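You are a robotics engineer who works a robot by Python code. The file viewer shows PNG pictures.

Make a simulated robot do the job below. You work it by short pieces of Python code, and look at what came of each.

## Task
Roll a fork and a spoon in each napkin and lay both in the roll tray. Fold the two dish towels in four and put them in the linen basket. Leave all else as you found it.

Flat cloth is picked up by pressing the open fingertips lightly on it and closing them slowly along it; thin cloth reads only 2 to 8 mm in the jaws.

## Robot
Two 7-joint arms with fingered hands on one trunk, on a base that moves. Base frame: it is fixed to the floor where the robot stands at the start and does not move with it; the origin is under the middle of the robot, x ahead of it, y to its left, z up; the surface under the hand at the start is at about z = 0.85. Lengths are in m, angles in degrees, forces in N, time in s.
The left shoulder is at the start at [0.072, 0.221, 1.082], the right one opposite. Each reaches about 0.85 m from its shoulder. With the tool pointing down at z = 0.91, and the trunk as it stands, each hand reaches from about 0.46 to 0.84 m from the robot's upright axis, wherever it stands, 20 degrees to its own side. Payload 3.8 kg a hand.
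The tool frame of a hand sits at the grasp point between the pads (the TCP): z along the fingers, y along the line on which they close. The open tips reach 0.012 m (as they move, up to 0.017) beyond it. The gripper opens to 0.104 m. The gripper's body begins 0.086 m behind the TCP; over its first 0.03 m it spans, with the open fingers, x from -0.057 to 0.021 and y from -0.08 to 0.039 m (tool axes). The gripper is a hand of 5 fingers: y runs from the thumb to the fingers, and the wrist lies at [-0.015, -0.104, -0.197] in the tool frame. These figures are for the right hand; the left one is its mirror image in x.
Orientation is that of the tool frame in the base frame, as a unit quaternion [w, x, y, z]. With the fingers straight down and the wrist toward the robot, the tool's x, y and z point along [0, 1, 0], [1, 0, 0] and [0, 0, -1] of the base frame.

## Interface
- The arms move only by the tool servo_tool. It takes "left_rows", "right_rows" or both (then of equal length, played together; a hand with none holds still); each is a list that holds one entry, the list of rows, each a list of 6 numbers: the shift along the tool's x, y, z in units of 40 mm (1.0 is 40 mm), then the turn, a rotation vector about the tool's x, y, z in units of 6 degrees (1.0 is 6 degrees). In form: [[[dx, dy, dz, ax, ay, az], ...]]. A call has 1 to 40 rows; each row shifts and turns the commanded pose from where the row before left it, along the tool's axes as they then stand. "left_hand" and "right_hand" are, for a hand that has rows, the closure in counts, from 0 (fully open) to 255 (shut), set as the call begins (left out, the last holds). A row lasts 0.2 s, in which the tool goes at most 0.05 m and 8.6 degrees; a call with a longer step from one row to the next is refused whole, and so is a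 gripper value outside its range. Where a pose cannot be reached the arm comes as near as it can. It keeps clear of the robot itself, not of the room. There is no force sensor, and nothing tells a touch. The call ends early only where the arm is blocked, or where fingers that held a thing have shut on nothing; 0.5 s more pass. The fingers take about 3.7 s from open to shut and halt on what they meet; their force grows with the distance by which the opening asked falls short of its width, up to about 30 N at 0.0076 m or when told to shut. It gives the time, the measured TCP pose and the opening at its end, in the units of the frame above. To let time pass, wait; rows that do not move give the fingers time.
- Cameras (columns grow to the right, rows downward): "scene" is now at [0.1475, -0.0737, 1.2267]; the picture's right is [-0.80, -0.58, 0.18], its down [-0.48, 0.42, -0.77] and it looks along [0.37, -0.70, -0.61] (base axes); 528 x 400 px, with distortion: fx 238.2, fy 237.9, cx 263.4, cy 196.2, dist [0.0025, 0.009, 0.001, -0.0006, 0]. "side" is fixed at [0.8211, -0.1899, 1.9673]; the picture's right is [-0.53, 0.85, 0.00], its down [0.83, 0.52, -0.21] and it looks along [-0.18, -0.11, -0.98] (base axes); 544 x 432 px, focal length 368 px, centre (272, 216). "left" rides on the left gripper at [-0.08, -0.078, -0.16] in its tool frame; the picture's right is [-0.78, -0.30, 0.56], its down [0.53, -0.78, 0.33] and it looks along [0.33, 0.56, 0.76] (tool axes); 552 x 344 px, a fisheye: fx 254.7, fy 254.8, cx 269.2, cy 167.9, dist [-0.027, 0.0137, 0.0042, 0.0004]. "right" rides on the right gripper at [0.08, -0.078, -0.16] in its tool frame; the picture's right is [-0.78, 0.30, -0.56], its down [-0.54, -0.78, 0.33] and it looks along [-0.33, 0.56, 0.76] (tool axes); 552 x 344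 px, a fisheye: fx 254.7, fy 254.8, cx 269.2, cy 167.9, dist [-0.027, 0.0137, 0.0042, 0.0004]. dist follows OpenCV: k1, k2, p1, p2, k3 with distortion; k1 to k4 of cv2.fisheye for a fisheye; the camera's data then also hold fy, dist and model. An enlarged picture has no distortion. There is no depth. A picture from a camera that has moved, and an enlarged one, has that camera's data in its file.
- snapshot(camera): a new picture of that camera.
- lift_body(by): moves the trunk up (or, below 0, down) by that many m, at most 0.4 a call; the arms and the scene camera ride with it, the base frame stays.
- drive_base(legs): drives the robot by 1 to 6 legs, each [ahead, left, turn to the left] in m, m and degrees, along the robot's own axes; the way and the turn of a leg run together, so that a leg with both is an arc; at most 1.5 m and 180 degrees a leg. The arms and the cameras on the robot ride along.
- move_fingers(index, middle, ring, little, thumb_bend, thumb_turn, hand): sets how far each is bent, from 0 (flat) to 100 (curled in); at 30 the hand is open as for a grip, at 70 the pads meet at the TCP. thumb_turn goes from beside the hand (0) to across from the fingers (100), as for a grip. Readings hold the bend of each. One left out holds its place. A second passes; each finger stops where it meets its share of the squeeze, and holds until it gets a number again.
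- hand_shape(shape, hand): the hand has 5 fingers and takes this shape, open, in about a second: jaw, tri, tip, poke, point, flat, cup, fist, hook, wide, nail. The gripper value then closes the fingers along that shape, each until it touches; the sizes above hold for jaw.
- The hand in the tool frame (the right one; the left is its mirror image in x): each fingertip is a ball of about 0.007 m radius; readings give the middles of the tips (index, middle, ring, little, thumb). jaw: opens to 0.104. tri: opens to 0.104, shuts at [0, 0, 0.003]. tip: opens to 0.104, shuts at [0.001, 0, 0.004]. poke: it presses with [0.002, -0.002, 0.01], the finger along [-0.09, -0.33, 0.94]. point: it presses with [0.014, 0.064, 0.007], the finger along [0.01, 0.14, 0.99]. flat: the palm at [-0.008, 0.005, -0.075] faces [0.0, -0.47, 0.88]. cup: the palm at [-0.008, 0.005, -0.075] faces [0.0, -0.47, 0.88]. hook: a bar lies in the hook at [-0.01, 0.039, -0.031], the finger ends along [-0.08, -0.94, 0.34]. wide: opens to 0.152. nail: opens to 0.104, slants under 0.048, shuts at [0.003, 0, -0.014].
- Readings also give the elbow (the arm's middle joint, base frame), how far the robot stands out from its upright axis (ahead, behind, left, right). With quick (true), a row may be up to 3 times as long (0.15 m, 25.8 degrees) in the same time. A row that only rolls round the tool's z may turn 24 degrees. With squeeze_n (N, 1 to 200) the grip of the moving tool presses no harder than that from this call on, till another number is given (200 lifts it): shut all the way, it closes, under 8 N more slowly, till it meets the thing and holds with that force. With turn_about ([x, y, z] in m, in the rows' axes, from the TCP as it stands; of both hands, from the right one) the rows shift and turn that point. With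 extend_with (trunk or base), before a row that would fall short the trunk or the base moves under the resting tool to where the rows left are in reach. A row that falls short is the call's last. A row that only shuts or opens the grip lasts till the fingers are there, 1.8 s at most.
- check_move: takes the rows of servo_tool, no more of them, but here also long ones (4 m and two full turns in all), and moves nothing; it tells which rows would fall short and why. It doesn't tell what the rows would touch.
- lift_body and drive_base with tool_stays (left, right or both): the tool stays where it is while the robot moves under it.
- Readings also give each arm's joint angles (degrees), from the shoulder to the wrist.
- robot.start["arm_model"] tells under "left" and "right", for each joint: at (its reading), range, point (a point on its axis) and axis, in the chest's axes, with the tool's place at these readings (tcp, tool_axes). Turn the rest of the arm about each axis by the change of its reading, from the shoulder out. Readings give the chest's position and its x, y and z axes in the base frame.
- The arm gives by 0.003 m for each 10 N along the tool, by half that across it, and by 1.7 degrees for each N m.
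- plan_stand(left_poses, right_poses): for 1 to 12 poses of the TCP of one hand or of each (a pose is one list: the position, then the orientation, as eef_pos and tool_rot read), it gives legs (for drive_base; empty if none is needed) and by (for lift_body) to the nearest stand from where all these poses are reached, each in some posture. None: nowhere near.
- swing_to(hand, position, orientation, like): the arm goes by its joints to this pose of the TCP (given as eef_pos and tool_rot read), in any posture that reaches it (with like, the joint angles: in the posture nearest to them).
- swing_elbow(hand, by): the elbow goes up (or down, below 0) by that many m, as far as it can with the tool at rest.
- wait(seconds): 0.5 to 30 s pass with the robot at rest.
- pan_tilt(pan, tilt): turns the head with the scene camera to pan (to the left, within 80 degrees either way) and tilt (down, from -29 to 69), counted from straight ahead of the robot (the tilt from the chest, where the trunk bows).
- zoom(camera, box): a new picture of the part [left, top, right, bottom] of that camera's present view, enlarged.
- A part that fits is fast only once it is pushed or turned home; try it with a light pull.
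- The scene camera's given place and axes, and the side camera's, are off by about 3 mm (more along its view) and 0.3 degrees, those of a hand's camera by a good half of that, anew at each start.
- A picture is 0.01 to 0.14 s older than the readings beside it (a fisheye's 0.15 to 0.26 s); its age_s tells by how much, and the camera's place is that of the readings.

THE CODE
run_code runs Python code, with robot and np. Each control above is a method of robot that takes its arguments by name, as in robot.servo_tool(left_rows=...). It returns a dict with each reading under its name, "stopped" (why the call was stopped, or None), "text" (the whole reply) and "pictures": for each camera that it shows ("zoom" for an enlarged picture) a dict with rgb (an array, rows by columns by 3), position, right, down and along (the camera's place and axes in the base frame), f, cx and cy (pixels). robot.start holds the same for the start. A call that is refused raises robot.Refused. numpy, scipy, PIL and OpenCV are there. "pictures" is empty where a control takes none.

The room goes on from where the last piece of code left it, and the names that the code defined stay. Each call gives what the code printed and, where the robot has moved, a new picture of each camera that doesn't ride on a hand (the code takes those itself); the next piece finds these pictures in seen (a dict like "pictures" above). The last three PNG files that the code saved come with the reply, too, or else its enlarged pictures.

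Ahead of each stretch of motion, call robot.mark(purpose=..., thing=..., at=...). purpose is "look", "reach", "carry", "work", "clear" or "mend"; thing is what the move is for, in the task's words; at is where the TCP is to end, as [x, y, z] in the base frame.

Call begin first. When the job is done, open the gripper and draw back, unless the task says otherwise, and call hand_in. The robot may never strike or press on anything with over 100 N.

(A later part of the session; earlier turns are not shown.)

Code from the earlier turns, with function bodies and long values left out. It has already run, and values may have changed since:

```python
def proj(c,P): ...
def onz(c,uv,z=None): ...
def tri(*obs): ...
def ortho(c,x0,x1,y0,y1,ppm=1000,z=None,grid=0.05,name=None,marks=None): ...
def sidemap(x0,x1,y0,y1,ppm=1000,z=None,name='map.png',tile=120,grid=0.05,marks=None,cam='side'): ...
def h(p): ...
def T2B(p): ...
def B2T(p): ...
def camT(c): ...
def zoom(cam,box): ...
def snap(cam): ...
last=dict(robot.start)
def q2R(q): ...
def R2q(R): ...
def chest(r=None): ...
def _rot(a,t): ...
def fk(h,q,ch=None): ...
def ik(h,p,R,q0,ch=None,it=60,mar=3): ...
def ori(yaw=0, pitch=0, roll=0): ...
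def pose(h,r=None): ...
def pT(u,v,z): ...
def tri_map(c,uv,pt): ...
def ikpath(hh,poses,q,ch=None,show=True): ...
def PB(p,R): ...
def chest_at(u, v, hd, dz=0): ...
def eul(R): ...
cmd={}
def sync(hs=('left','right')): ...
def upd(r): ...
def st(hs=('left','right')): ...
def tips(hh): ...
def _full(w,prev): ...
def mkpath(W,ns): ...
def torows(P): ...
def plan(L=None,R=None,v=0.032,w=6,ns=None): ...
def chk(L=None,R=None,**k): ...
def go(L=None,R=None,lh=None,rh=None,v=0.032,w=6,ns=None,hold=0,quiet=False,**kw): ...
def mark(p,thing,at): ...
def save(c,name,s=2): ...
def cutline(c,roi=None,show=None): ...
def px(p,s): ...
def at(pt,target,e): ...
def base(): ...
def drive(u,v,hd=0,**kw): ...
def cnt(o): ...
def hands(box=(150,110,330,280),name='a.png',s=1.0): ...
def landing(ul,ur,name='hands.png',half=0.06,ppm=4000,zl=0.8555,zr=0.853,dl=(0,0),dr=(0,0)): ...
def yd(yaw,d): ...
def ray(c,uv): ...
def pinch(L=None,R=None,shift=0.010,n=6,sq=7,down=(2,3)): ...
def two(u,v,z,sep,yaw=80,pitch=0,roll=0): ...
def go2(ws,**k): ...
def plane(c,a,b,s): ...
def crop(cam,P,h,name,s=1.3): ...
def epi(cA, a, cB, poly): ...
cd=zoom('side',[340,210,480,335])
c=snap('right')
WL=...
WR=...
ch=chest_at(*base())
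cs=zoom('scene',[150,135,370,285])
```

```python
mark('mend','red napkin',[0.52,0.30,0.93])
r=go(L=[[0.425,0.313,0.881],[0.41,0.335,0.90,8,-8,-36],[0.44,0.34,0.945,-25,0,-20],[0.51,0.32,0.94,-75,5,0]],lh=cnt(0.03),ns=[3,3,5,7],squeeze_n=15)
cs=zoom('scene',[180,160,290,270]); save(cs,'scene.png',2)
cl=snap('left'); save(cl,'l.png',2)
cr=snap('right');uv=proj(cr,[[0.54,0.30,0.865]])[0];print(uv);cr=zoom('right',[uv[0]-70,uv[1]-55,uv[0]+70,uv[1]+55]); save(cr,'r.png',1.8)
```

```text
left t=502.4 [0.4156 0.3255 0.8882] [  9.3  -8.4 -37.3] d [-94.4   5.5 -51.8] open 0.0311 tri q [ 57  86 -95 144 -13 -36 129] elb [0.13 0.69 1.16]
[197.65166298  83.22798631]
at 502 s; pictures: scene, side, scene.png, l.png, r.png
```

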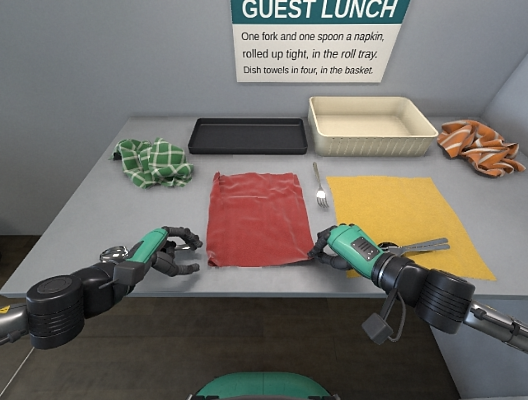

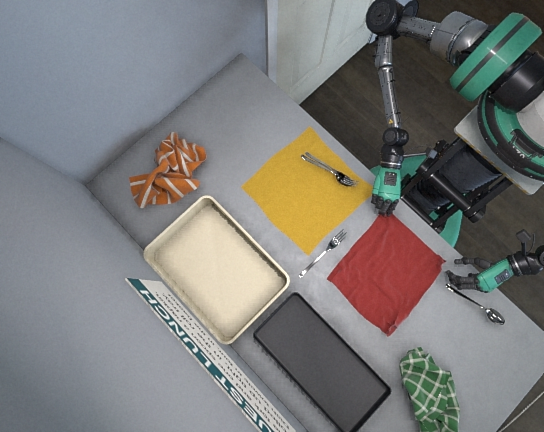

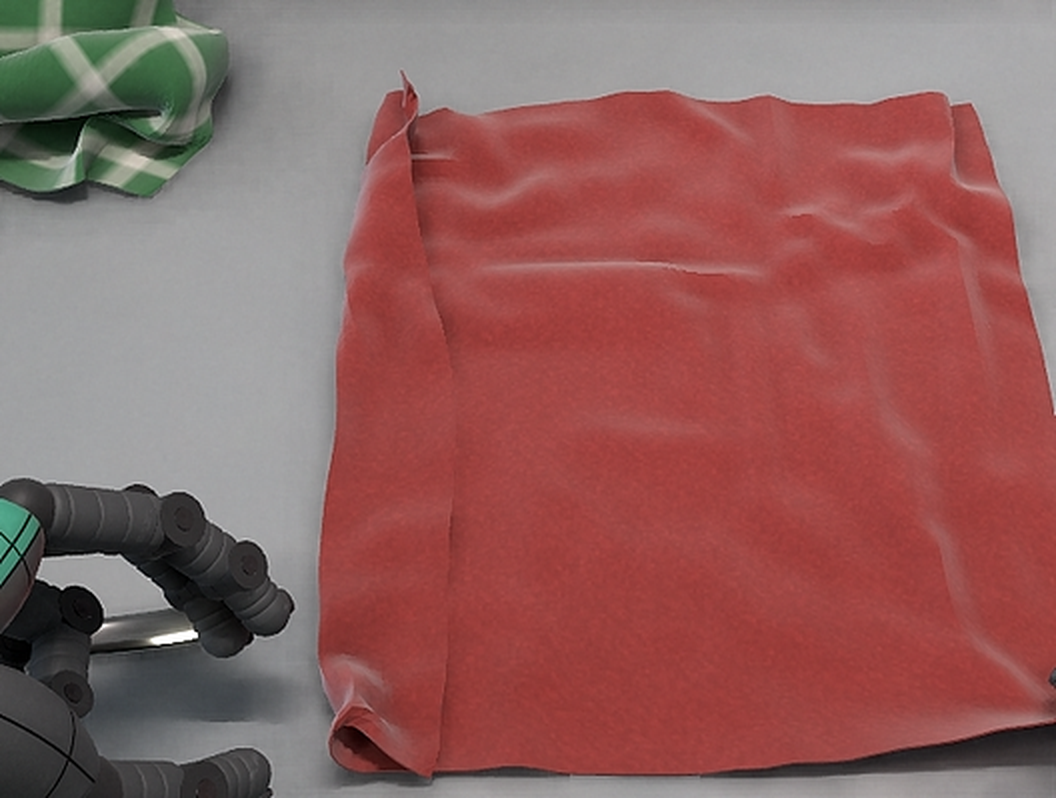

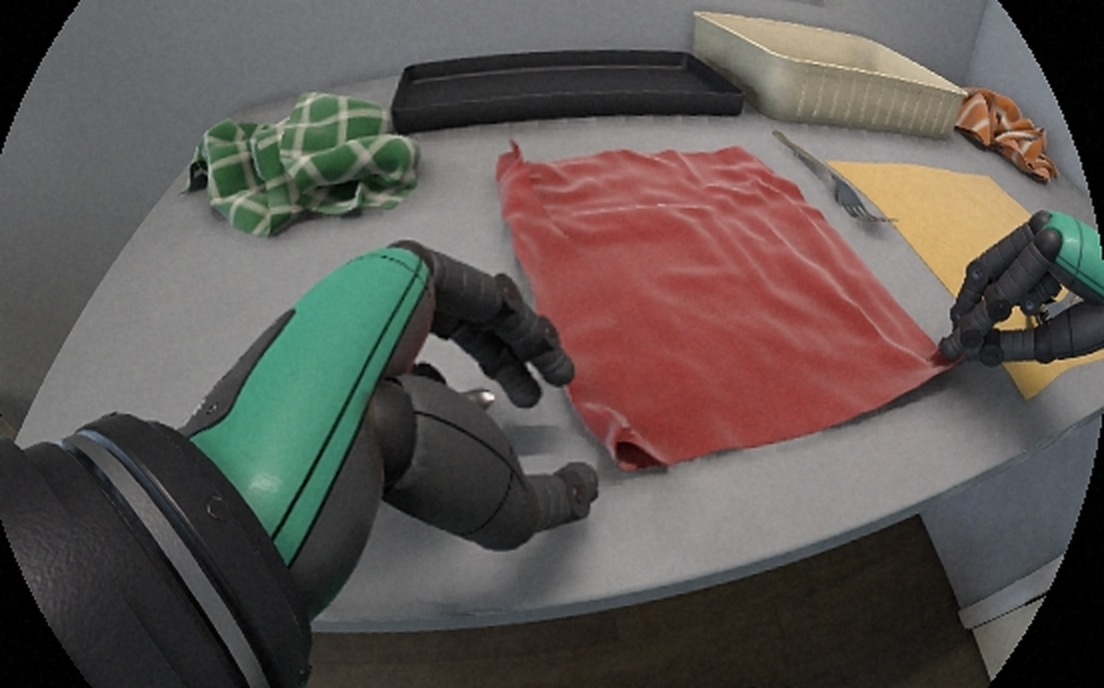

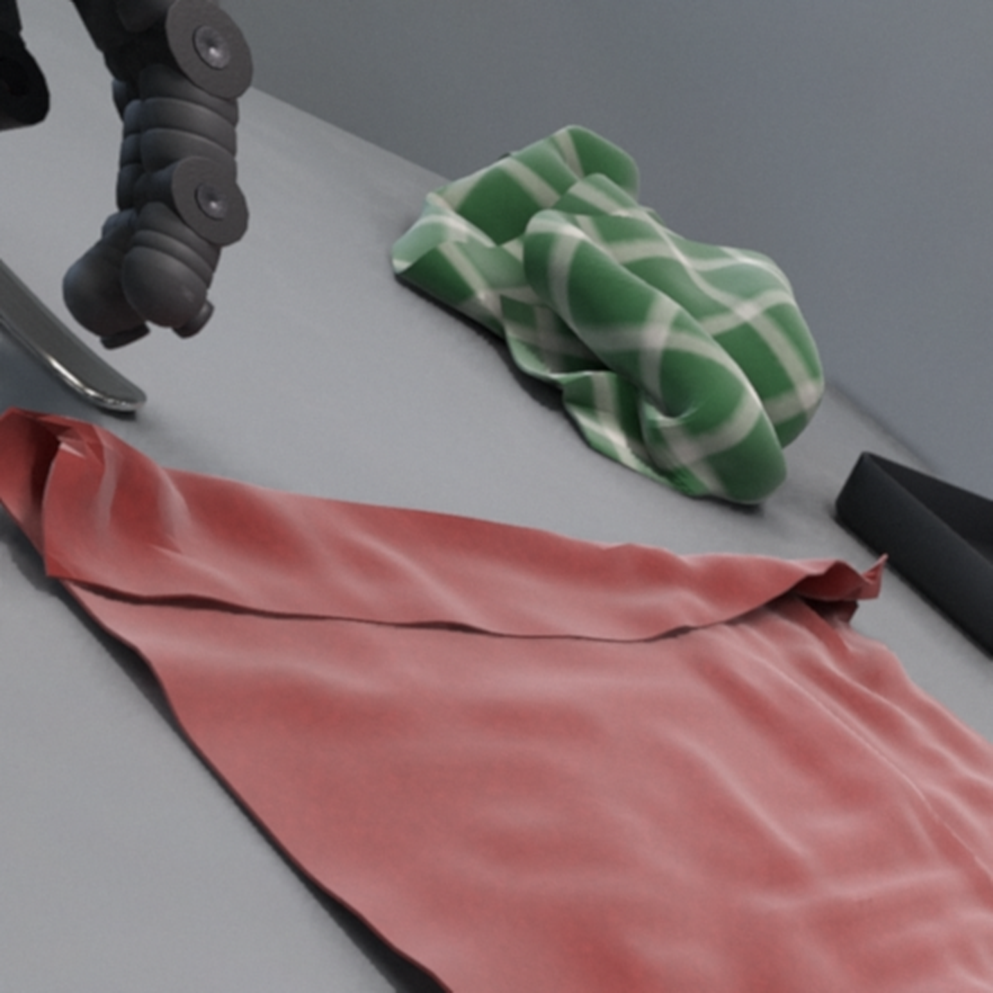

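```python
print(r['text'][:300])
sync(('left',))
def go(L=None,R=None,lh=None,rh=None,v=0.032,w=6,ns=None,hold=0,quiet=False,**kw):
    Ps,rows=plan(L,R,v,w,ns)
    for hh in rows: rows[hh]+= [[0.]*6]*hold
    N=len(next(iter(rows.values())))
    for i in range(0,N,40):
        a={hh+'_rows':[rr[i:i+40]] for hh,rr in rows.items()}
        if i==0:
            if lh is not None:a['left_hand']=int(lh)
            if rh is not None:a['right_hand']=int(rh)
        r=upd(robot.servo_tool(**a,**kw))
        if r.get('stopped'):
            sync(tuple(rows));st(tuple(rows));print(r['text'][:400]);raise RuntimeError('stopped')
    if max(np.linalg.norm(pose(hh)[0]-Ps[hh][-1][:3]) for hh in Ps)>0.014:
        sync(tuple(rows));st(tuple(rows));print(r['text'][:400]);raise RuntimeError('fell short')
    for hh in Ps: cmd[hh]=Ps[hh][-1].copy()
    if not quiet: st(tuple(rows))
    return r
sidemap(0.36,0.74,0.0,0.42,2200,0.858,'map.png',tile=100,grid=0.02)
WL=[[0.43,0.335,0.915,0,-5,-30],[0.48,0.335,0.935,-45,3,-10],[0.505,0.318,0.89,-85,10,0]]
WR=[[],[0.43,0.07,0.905,40,-20,5],[0.505,0.165,0.89,80,0,0]]
chk(L=WL,R=WR)
```

```text
time: 502.4
left_eef_pos: [0.4797, 0.2203, 0.8882]
left_tool_rot: [0.268, 0.708, 0.627, -0.186]
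left_opening: 0.0311
left_shape: tri
left_bend: [58.0, 58.0, 95.0, 96.0, 58.0, 100.0]
left_fingertips: [[-0.0091, 0.0213, 0.0047], [0.0086, 0.0217, 0.0039], [0.0246, -0.0079, -0.0565], [0.0362, -0.0093, -
rows 19
every row is in reach
left fingertips at the last pose, as now bent (base frame): [[0.553, 0.173, 0.883], [0.571, 0.17, 0.882], [0.59, 0.186, 0.947], [0.601, 0.185, 0.953], [0.568, 0.215, 0.891]]
right fingertips at the last pose, as now bent (base frame): [[0.522, 0.051, 0.885], [0.539, 0.037, 0.887], [0.549, 0.029, 0.956], [0.56, 0.024, 0.96], [0.528, 0.041, 0.887]]
at 502 s; pictures: scene, side, map.png
```

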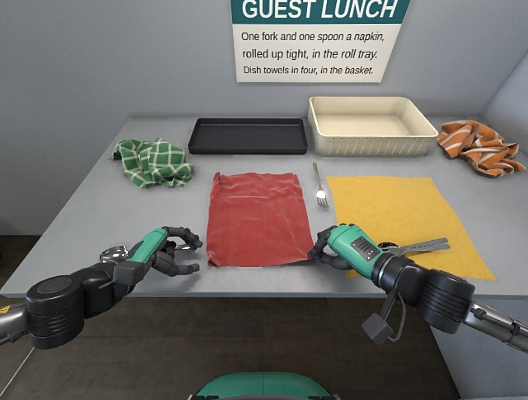

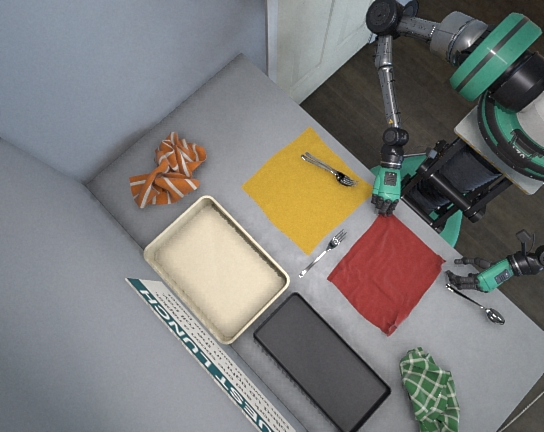

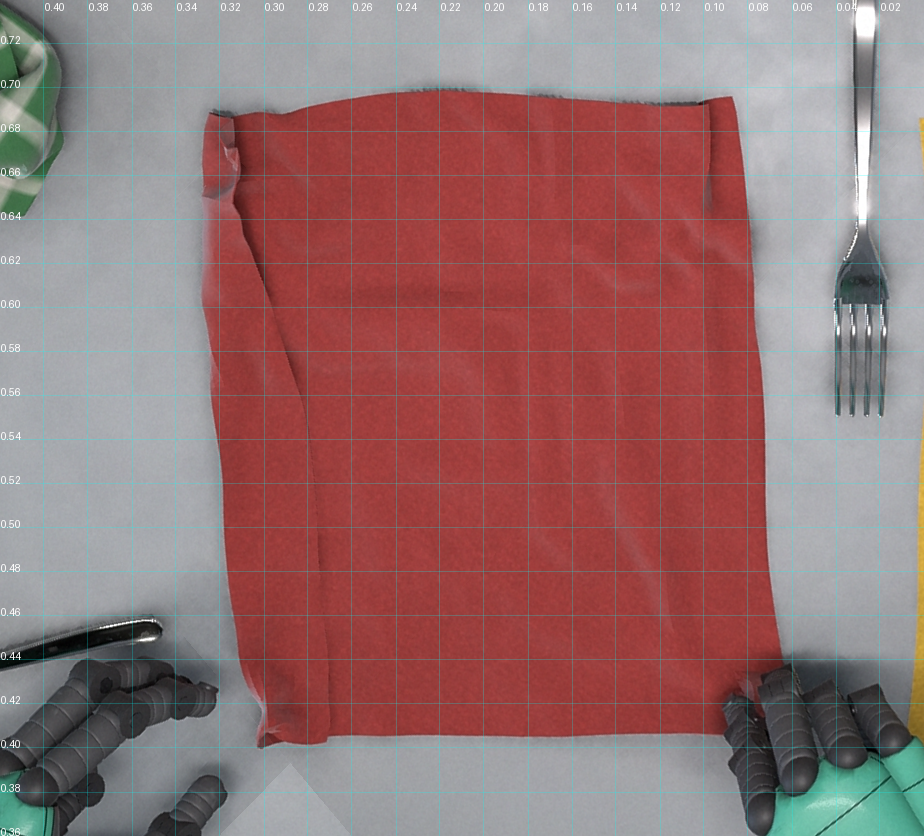

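```python
WL=[[0.42,0.328,0.895],[0.435,0.335,0.92,0,-5,-28],[0.475,0.33,0.935,-45,3,-10],[0.497,0.310,0.89,-85,10,0],[0.497,0.310,0.8725]]
WR=[[],[0.413,0.06,0.895,36,-26,7],[0.445,0.09,0.925,55,-12,3],[0.50,0.15,0.885,80,-0.5,0],[0.50,0.15,0.8625]]
mark('mend','red napkin',[0.497,0.40,0.872])
r=go(L=WL,R=WR,lh=cnt(0.04),rh=cnt(0.03),ns=[3,3,7,6,3],squeeze_n=15)
print(tips('left')[[0,1,4]].round(4))
c=zoom('left',[190,120,400,310]); save(c,'l.png',1.5)
```

```text
left t=507.5 [0.4966 0.3098 0.8724] [-85.1  10.1  -0.2] d [-0.4 -0.2 -0.1] open 0.0391 tri q [ 81  52 -90 104  95 -59 -38] elb [0.29 0.62 1.14]
right t=507.5 [0.4994 0.1503 0.8647] [80.2 -0.7 -0.3] d [-0.6  0.3  2.2] open 0.0307 tri q [ 50  39 -57 103  75 -65 -31] elb [ 0.27 -0.2   1.03]
[[0.49   0.2834 0.8642]
 [0.5082 0.285  0.864 ]
 [0.4944 0.3377 0.8749]]
at 508 s; pictures: scene, side, l.png
```

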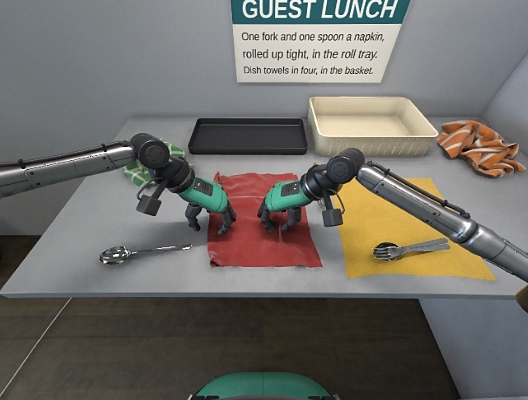

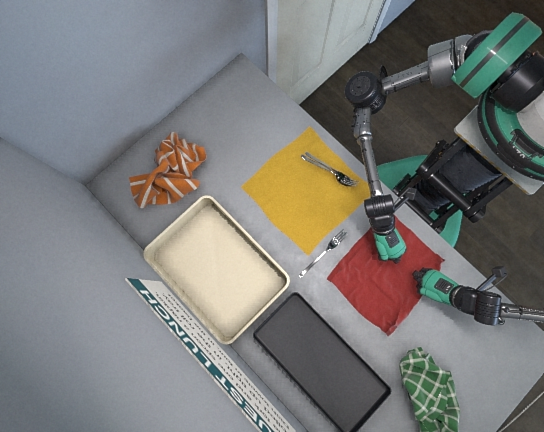

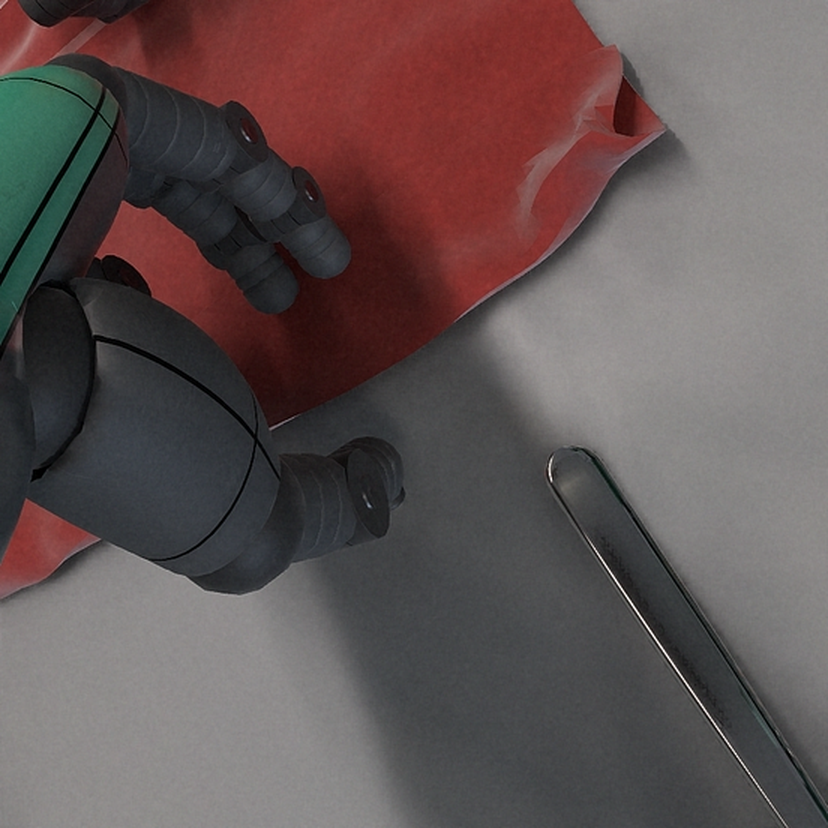

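```python
r=go(L=[[0.497,0.311,0.8703],[0.497,0.35,0.8703]],ns=[1,4])
c=zoom('left',[190,120,400,310]); save(c,'a.png',1.3)
r=go(L=[[0.497,0.395,0.8703]],ns=[4])
c=zoom('left',[190,100,420,310]); save(c,'l.png',1.5)
sidemap(0.36,0.74,0.0,0.46,2200,0.858,'map.png',tile=100,grid=0.02)
```

```text
left t=509.7 [0.497  0.3494 0.8712] [-85.1   9.8  -0.2] d [-0.  -0.6  0.9] open 0.0405 tri q [ 79  58 -88 104  98 -60 -45] elb [0.27 0.64 1.14]
left t=511.4 [0.4971 0.3951 0.8704] [-85.1  10.   -0.2] d [0.1 0.1 0.1] open 0.0399 tri q [ 80  63 -89 103 102 -61 -52] elb [0.24 0.65 1.15]
at 511 s; pictures: scene, side, a.png, l.png, map.png
```

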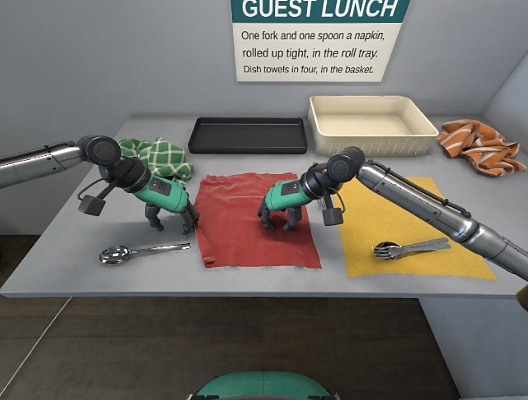

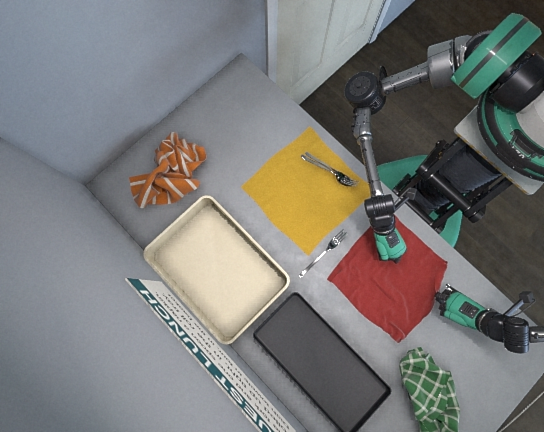

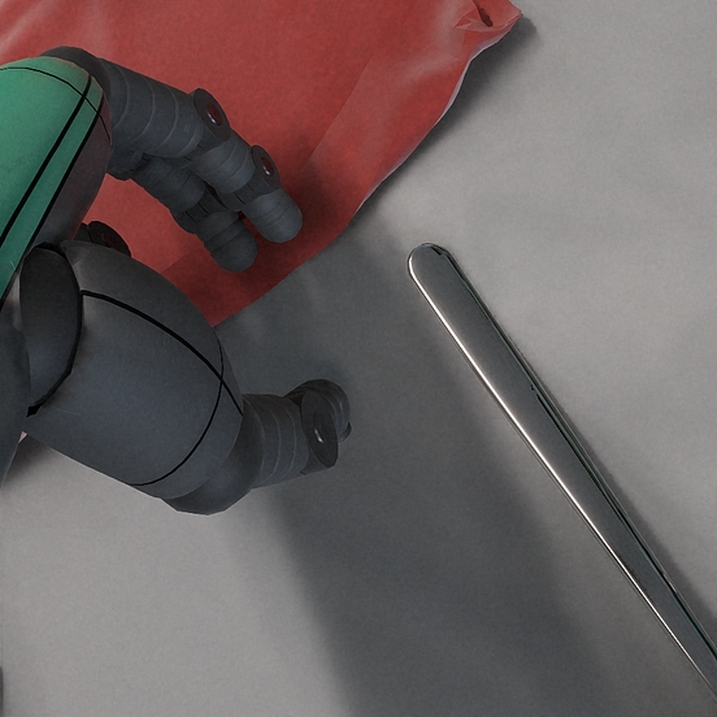

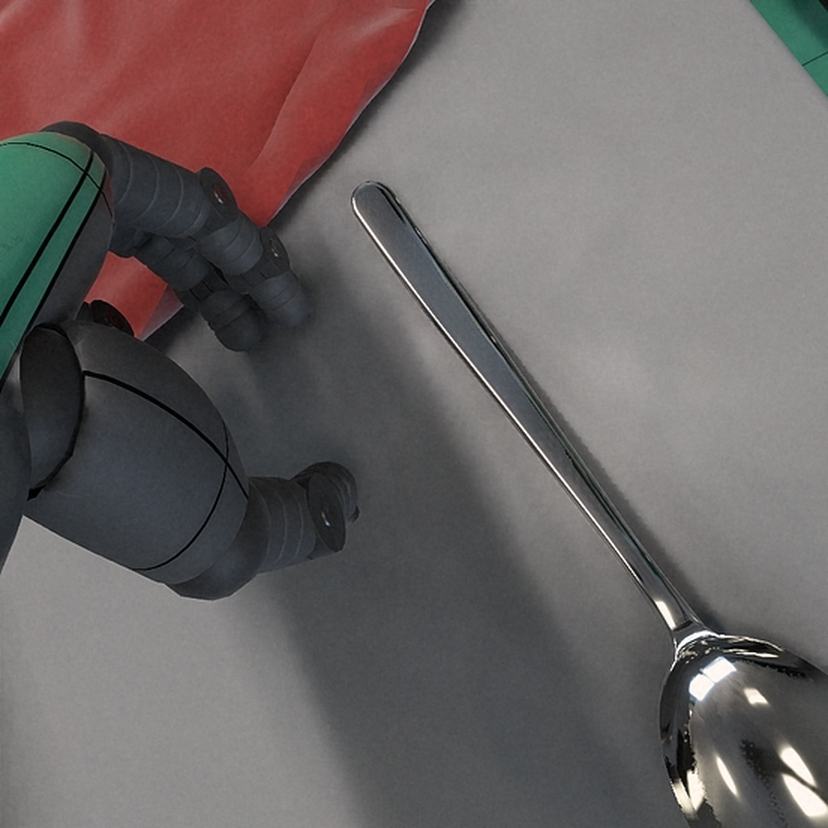

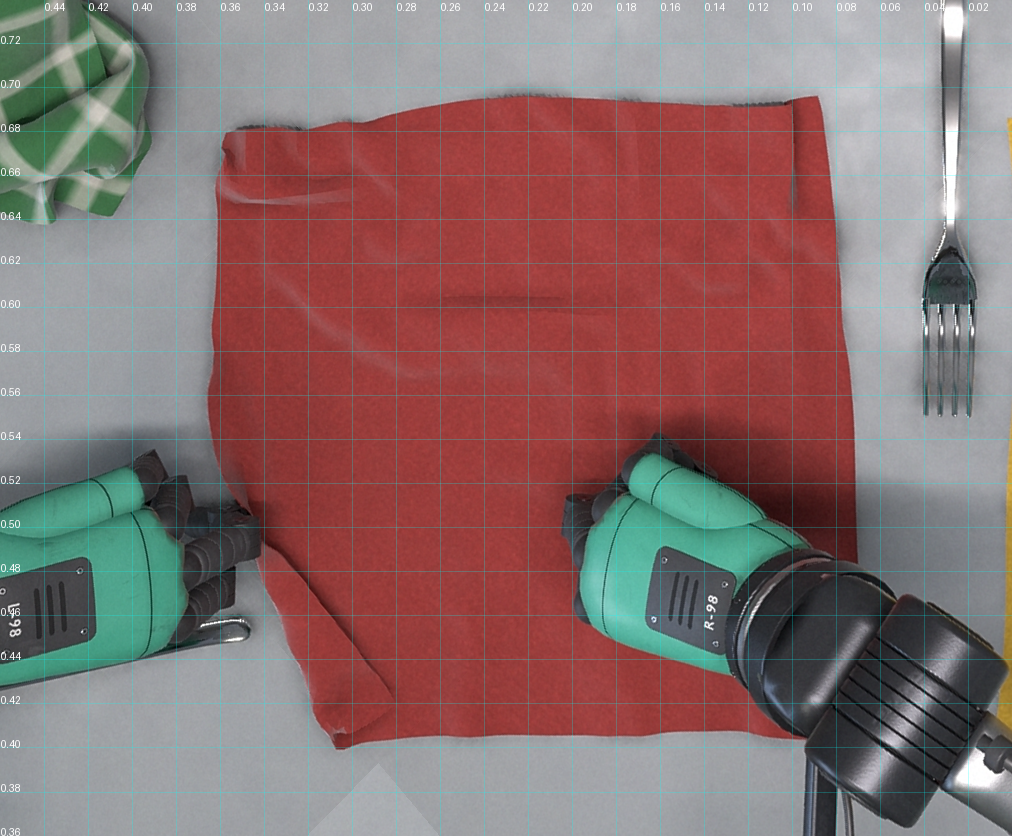

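```python
mark('mend','red napkin',[0.39,0.39,0.871])
WL=[[0.49,0.395,0.895],[0.435,0.335,0.90,-70,10,0],[0.418,0.321,0.88,-68,10,0],[0.418,0.321,0.8703],[0.39,0.39,0.8703],[0.39,0.42,0.90]]
r=go(L=WL,ns=[2,4,2,2,7,2])
sidemap(0.36,0.74,0.0,0.58,1900,0.858,'map.png',tile=100,grid=0.02)
cs=zoom('scene',[150,150,340,285]); save(cs,'scene.png',2)
```

```text
left t=515.6 [0.3904 0.4202 0.9001] [-68.    9.9   0.1] d [0.4 0.2 0.1] open 0.0405 tri q [ 80  88 -90 132  92 -54 -28] elb [0.13 0.7  1.18]
at 516 s; pictures: scene, side, map.png, scene.png
```

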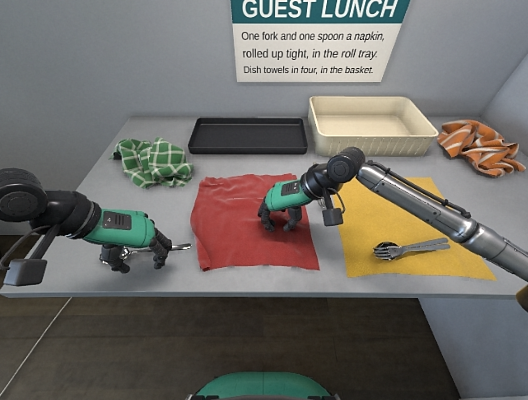

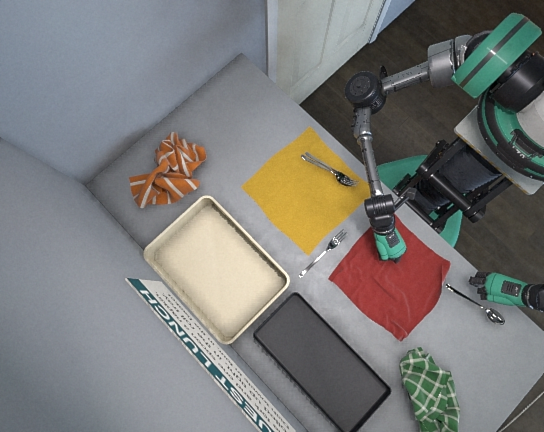

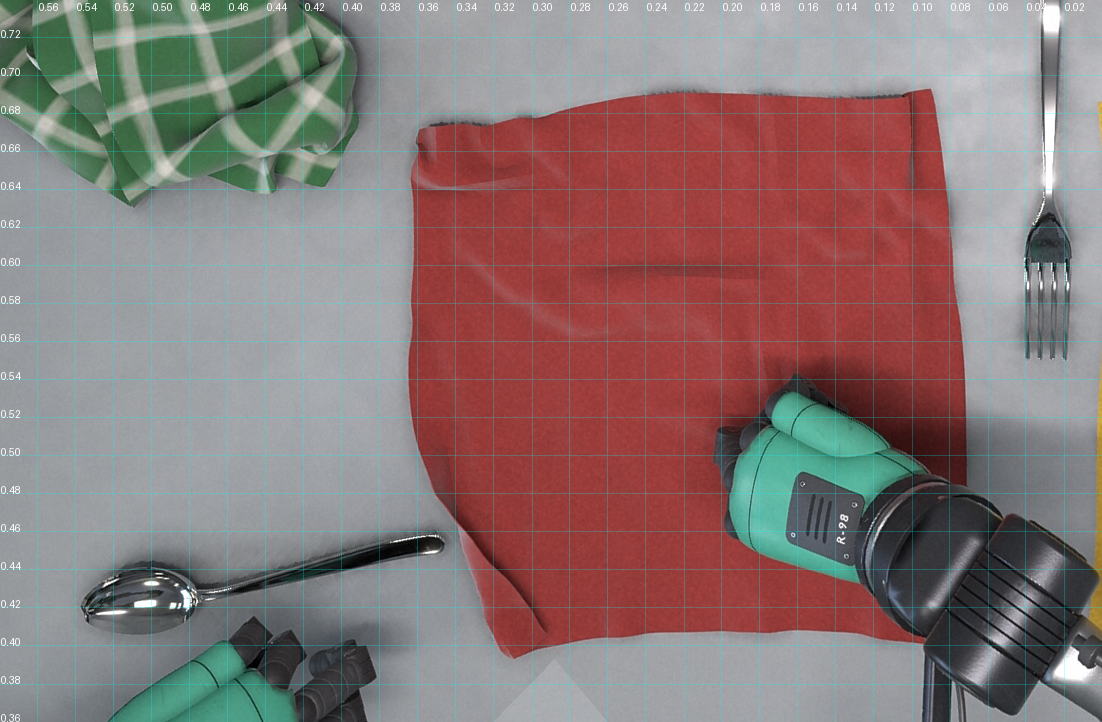

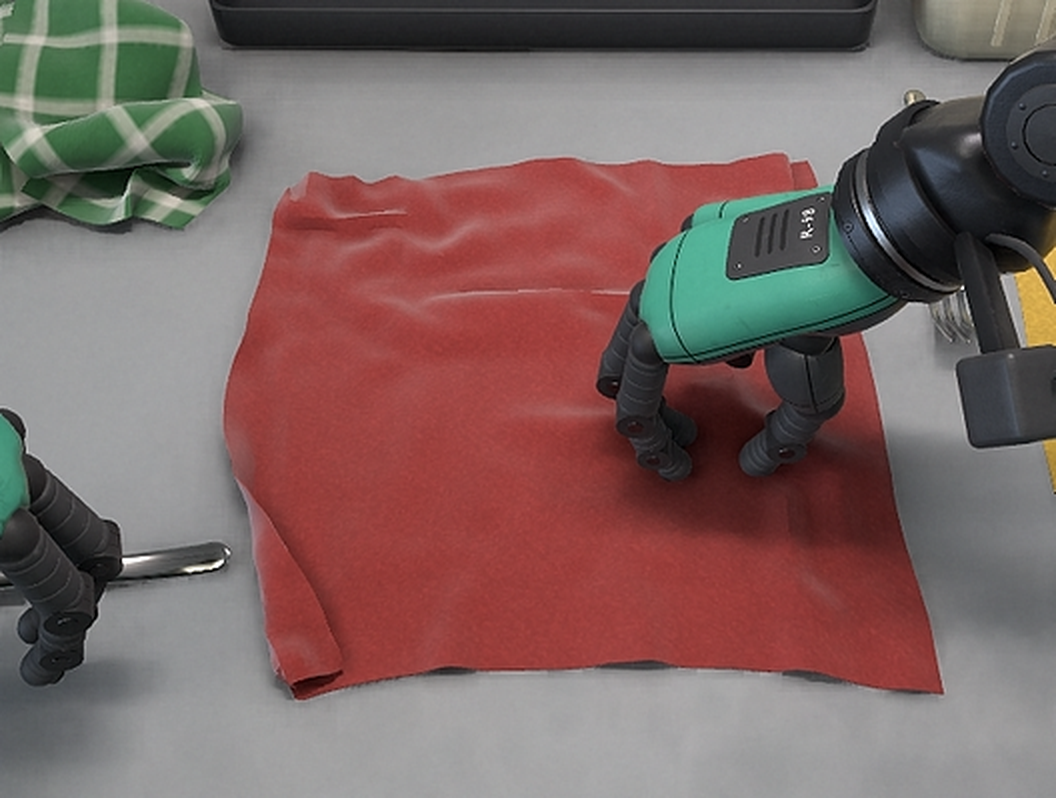

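```python
import inspect
st()
sidemap(0.33,0.83,-0.05,0.65,1400,0.856,'m.png')
```

```text
left t=515.6 [0.3904 0.4202 0.9001] [-68.    9.9   0.1] d [0.4 0.2 0.1] open 0.0405 tri q [ 80  88 -90 132  92 -54 -28] elb [0.13 0.7  1.18]
right t=515.6 [0.4995 0.1505 0.8643] [80.2 -0.7 -0.4] d [-0.5  0.5  1.8] open 0.0231 tri q [ 50  39 -57 104  75 -65 -31] elb [ 0.27 -0.2   1.03]
at 516 s; pictures: m.png
```

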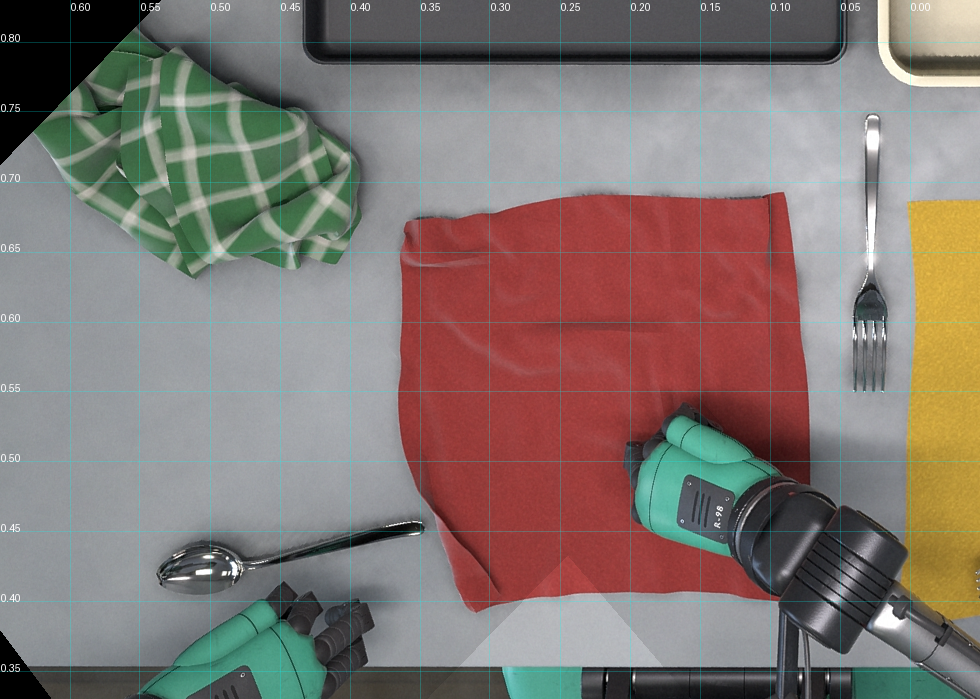

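```python
print(base())
print([ (j['range']) for j in robot.start['arm_model']['left']['joints']] if 'joints' in robot.start['arm_model']['left'] else robot.start['arm_model']['left'])
sidemap(0.38,0.50,0.32,0.56,4000,0.865,'a.png',tile=60,grid=0.02)
sidemap(0.52,0.78,-0.03,0.09,3500,0.862,'b.png',tile=60,grid=0.02)
```

```text
[0.05731566 0.18573937 0.        ]
{'at': [120.9, 13.31, -81.1, 98.23, 72.25, -96.43, 82.69], 'range': [[-66.0, 170.0], [-23.0, 147.0], [-147.0, 147.0], [2.0, 144.0], [-164.0, 164.0], [-115.0, 115.0], [-172.0, 172.0]], 'point': [[0.0397, 0.1522, 0.0002], [0.0397, 0.2212, 0.0002], [0.1129, 0.2414, 0.044], [0.287, 0.26, 0.1535], [0.3114, 0.1594, 0.1877], [0.3102, -0.0602, 0.2268], [0.3523, -0.0605, 0.1914]], 'axis': [[0.0, -1.0, 0.0001], [-0.5137, 0.0001, 0.858], [-0.8349, -0.2302, -0.4999], [0.5381, -0.1506, -0.8293], [0.0051, 0.9845, -0.1755], [-0.6387, -0.1319, -0.7581], [-0.7652, 0.0049, 0.6438]], 'slides': [False, False, False, False, False, False, False], 'tcp': [0.4561, -0.0764, 0.058], 'tool_axes': [[0.0008, 1.0, -0.0067], [0.9747, 0.0007, 0.2236], [0.2236, -0.0067, -0.9746]]}
at 516 s; pictures: a.png, b.png
```

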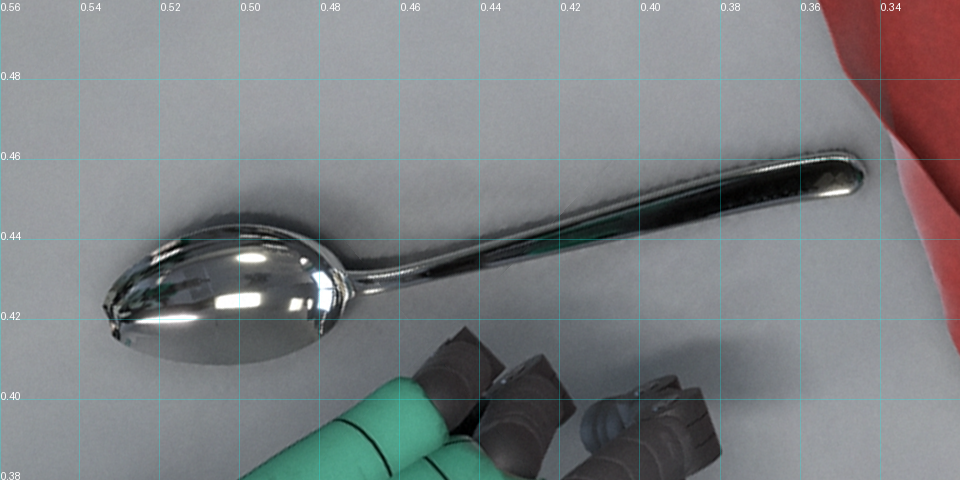

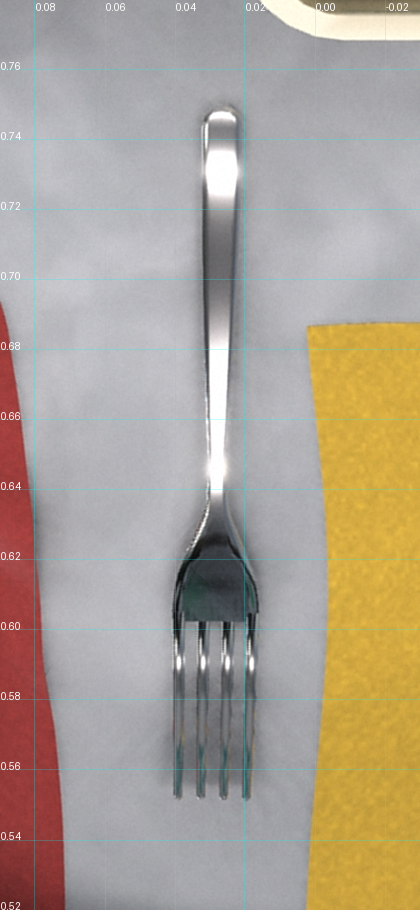

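```python
ch=chest_at(-0.04,0.22,0)
def P(u,v,z,y,p=0,r=0): return ([u,v,z],ori(y,p,r))
qL=np.array(last['left_joint angles']);qR=np.array(last['right_joint angles'])
ikpath('left',[P(0.40,0.48,0.93,-20),P(0.426,0.503,0.90,11,-2),P(0.426,0.503,0.8635,11,-2),P(0.45,0.4,0.92,5),P(0.485,0.285,0.87,0)],qL,ch)
print()
ikpath('right',[P(0.60,0.05,0.92,88),P(0.657,0.028,0.88,90),P(0.657,0.028,0.843,90),P(0.6,0.1,0.93,50),P(0.485,0.21,0.88,0)],qR,ch);
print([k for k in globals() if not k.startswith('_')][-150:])
```

```text
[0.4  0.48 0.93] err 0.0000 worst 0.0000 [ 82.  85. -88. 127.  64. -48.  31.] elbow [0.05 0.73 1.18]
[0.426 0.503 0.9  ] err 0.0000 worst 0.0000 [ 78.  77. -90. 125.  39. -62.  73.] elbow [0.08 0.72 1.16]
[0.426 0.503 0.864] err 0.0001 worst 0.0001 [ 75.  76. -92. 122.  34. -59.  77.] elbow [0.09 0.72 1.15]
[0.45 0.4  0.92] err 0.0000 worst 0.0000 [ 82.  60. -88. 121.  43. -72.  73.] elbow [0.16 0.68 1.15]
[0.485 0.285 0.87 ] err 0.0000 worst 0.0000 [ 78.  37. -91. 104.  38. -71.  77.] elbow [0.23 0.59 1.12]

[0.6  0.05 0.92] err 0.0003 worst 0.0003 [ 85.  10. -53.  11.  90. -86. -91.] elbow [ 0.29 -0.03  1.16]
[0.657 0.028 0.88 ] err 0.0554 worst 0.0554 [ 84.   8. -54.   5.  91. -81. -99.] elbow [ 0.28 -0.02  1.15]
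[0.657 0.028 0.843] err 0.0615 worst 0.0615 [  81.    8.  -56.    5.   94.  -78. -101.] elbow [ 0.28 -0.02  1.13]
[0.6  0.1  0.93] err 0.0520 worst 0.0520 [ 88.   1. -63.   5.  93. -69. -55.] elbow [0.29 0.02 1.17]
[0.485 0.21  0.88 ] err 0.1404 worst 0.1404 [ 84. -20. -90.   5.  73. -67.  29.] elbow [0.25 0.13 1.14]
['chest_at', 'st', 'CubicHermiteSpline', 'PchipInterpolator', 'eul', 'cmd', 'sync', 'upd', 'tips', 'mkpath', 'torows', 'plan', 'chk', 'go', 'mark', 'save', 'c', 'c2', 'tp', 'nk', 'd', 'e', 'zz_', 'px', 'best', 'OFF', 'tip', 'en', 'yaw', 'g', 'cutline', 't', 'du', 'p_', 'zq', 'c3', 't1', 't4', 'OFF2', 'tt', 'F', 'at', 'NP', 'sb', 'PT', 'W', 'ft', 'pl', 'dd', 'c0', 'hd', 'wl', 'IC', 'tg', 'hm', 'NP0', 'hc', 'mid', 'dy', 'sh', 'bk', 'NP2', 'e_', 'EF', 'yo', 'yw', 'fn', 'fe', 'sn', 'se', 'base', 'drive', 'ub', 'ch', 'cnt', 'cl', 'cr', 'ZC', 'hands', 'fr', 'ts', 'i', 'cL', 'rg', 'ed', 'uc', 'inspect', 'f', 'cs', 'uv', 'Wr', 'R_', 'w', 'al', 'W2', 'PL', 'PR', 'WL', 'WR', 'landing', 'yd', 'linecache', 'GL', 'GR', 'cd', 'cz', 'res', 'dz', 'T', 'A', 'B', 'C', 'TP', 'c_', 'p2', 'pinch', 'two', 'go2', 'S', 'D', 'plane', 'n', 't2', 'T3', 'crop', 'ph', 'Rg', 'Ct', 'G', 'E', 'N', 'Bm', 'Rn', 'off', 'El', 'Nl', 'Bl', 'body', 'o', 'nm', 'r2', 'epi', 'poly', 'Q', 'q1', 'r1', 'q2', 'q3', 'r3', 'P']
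at 516 s; pictures: none, as the robot has not moved
```

```python
for b in [(0.057,0.186),(0.03,0.19)]:
    ch=chest_at(*b,0);print(b)
    ikpath('left',[P(0.41,0.48,0.92,-20),P(0.426,0.503,0.90,11,-2),P(0.426,0.503,0.8635,11,-2),P(0.45,0.4,0.91,5),P(0.485,0.285,0.87,0),P(0.46,0.42,0.92,-30)],qL,ch)
    print()
    ikpath('right',[P(0.60,0.05,0.90,88),P(0.657,0.028,0.88,90),P(0.657,0.028,0.843,90),P(0.6,0.1,0.90,50),P(0.485,0.21,0.86,0)],qR,ch);
```

```text
(0.057, 0.186)
[0.41 0.48 0.92] err 0.0001 worst 0.0001 [ 80. 105. -93. 140.  64. -41.  25.] elbow [0.05 0.7  1.2 ]
[0.426 0.503 0.9  ] err 0.0041 worst 0.0046 [ 79.  98. -96. 141.  35. -56.  73.] elbow [0.08 0.7  1.19]
[0.426 0.503 0.864] err 0.0001 worst 0.0026 [  75.   96. -100.  139.   26.  -54.   79.] elbow [0.09 0.7  1.19]
[0.45 0.4  0.91] err 0.0000 worst 0.0000 [ 81.  77. -94. 140.  37. -70.  79.] elbow [0.18 0.68 1.17]
[0.485 0.285 0.87 ] err 0.0000 worst 0.0000 [ 78.  50. -96. 127.  32. -76.  86.] elbow [0.29 0.61 1.13]
[0.46 0.42 0.92] err 0.0001 worst 0.0001 [ 87.  87. -96. 132.  66. -44.  23.] elbow [0.13 0.7  1.18]

[0.6  0.05 0.9 ] err 0.0000 worst 0.0000 [ 61.  35. -51.  75.  91. -79. -61.] elbow [ 0.31 -0.19  1.07]
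[0.657 0.028 0.88 ] err 0.0001 worst 0.0001 [ 69.  24. -52.  47.  91. -82. -78.] elbow [ 0.35 -0.13  1.09]
[0.657 0.028 0.843] err 0.0001 worst 0.0001 [ 68.  22. -53.  41.  91. -80. -82.] elbow [ 0.35 -0.12  1.08]
[0.6 0.1 0.9] err 0.0000 worst 0.0000 [ 58.  39. -56.  95.  66. -63.  -6.] elbow [ 0.29 -0.2   1.06]
[0.485 0.21  0.86 ] err 0.0000 worst 0.0000 [ 47.  21. -68. 113.  12. -95.  70.] elbow [ 0.29 -0.11  0.99]
(0.03, 0.19)
[0.41 0.48 0.92] err 0.0001 worst 0.0001 [ 80.  99. -91. 136.  64. -43.  26.] elbow [0.05 0.7  1.2 ]
[0.426 0.503 0.9  ] err 0.0000 worst 0.0000 [ 80.  93. -96. 137.  36. -58.  73.] elbow [0.07 0.7  1.19]
[0.426 0.503 0.864] err 0.0001 worst 0.0001 [ 76.  90. -99. 134.  29. -55.  78.] elbow [0.09 0.7  1.18]
[0.45 0.4  0.91] err 0.0000 worst 0.0000 [ 82.  73. -94. 135.  39. -70.  78.] elbow [0.17 0.68 1.16]
[0.485 0.285 0.87 ] err 0.0000 worst 0.0000 [ 79.  47. -95. 121.  34. -74.  84.] elbow [0.27 0.61 1.13]
[0.46 0.42 0.92] err 0.0001 worst 0.0001 [ 88.  82. -96. 127.  67. -45.  22.] elbow [0.13 0.7  1.18]

[0.6  0.05 0.9 ] err 0.0001 worst 0.0001 [ 65.  31. -52.  65.  91. -80. -65.] elbow [ 0.3  -0.16  1.08]
[0.657 0.028 0.88 ] err 0.0001 worst 0.0001 [ 77.  14. -53.  23.  91. -84. -89.] elbow [ 0.35 -0.08  1.12]
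[0.657 0.028 0.843] err 0.0034 worst 0.0034 [ 78.   9. -53.  11.  91. -81. -97.] elbow [ 0.35 -0.05  1.12]
[0.6 0.1 0.9] err 0.1001 worst 0.1001 [ 85.  -2. -61.   5.  90. -72. -53.] elbow [0.35 0.   1.15]
[0.485 0.21  0.86 ] err 0.1853 worst 0.1853 [ 81. -20. -98.   5.  86. -69.  26.] elbow [0.32 0.1  1.12]
at 516 s; pictures: none, as the robot has not moved
```

```python
mark('reach','spoon and fork for the red napkin',[0.426,0.503,0.8635])
go(L=[[0.397,0.44,0.905,-52,7],[0.426,0.503,0.895,11,-2]],R=[[0.505,0.145,0.89,81,0],[0.657,0.031,0.895,90,0]],lh=cnt(0.062))
upd(robot.hand_shape(shape='nail',hand='right'))
go(R=[[0.657,0.031,0.872]],L=[[0.426,0.503,0.886]],rh=cnt(0.024),ns=[8],hold=3)
print(tips('left'),tips('right'))
landing(1,1,zl=0.866,zr=0.862)
```

```text
left t=519.0 [0.4263 0.5031 0.8944] [10.9 -1.7 -0. ] d [ 0.3  0.1 -0.6] open 0.0598 tri q [ 80  99 -99 141  33 -56  73] elb [0.08 0.7  1.19]
right t=519.0 [0.6562 0.0309 0.8956] [89.7 -0.  -0.3] d [-0.8 -0.1  0.6] open 0.0321 tri q [ 69  25 -51  50  90 -84 -75] elb [ 0.35 -0.14  1.09]
left t=522.3 [0.4266 0.5027 0.8851] [10.8 -1.7 -0. ] d [ 0.6 -0.3 -0.9] open 0.0598 tri q [  79   98 -100  141   31  -55   75] elb [0.08 0.7  1.19]
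right t=522.3 [0.6569 0.0308 0.8723] [89.7 -0.  -0.3] d [-0.1 -0.2  0.3] open 0.0239 nail q [ 68  24 -51  48  89 -82 -78] elb [ 0.35 -0.13  1.08]
[[0.46585824 0.50240348 0.88264821]
 [0.46213979 0.51879647 0.88191824]
 [0.41259988 0.52506329 0.94132206]
 [0.40888032 0.53616708 0.94706929]
 [0.38788642 0.49495095 0.88102486]] [[0.65515276 0.04865989 0.8864024 ]
 [0.66535038 0.02598849 0.91944822]
 [0.68148892 0.02330727 0.92774271]
 [0.69214526 0.02175316 0.93390527]
 [0.65446816 0.0117612  0.88847304]]
at 522 s; pictures: scene, side, hands.png
```

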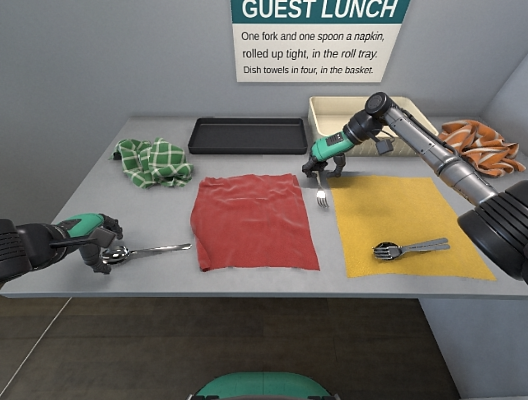

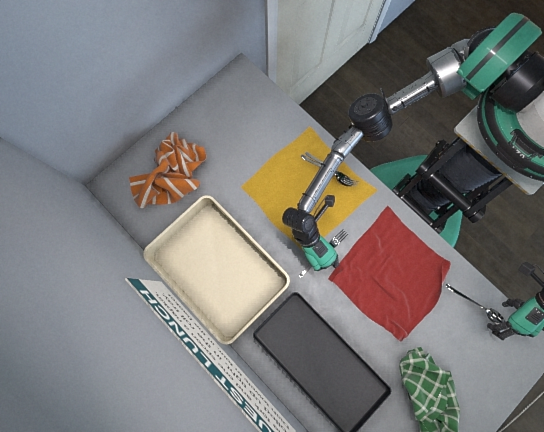

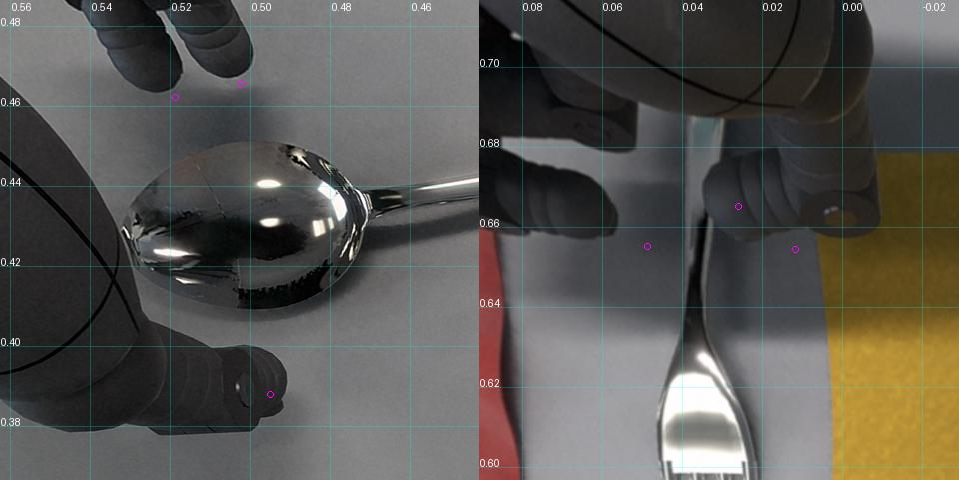

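```python
go(L=[[0.4295,0.5015,0.872],[0.4295,0.5015,0.8635]],R=[[0.657,0.034,0.852],[0.657,0.034,0.8425]],ns=[2,2])
go(L=[[]],R=[[]],lh=255,rh=255,squeeze_n=6,ns=[1],hold=9)
hands()
```

```text
left t=523.5 [0.4298 0.5013 0.8651] [10.8 -1.5 -0.2] d [ 0.3 -0.2  1.6] open 0.0594 tri q [  77   95 -102  138   27  -54   78] elb [0.09 0.7  1.19]
right t=523.5 [0.6562 0.0342 0.8446] [89.7 -0.2 -0.4] d [-0.8  0.2  2.1] open 0.0246 nail q [ 66  22 -51  44  89 -80 -81] elb [ 0.35 -0.12  1.07]
left t=527.9 [0.4295 0.501  0.8646] [10.8 -1.7 -0.2] d [-0.  -0.5  1.1] open 0.0021 tri q [  77   95 -102  138   27  -54   78] elb [0.09 0.7  1.19]
right t=527.9 [0.656  0.0339 0.8442] [89.8 -0.1 -0.5] d [-1.  -0.1  1.7] open 0.0 nail q [ 66  22 -51  44  89 -80 -81] elb [ 0.35 -0.12  1.07]
at 528 s; pictures: scene, side, a.png
```

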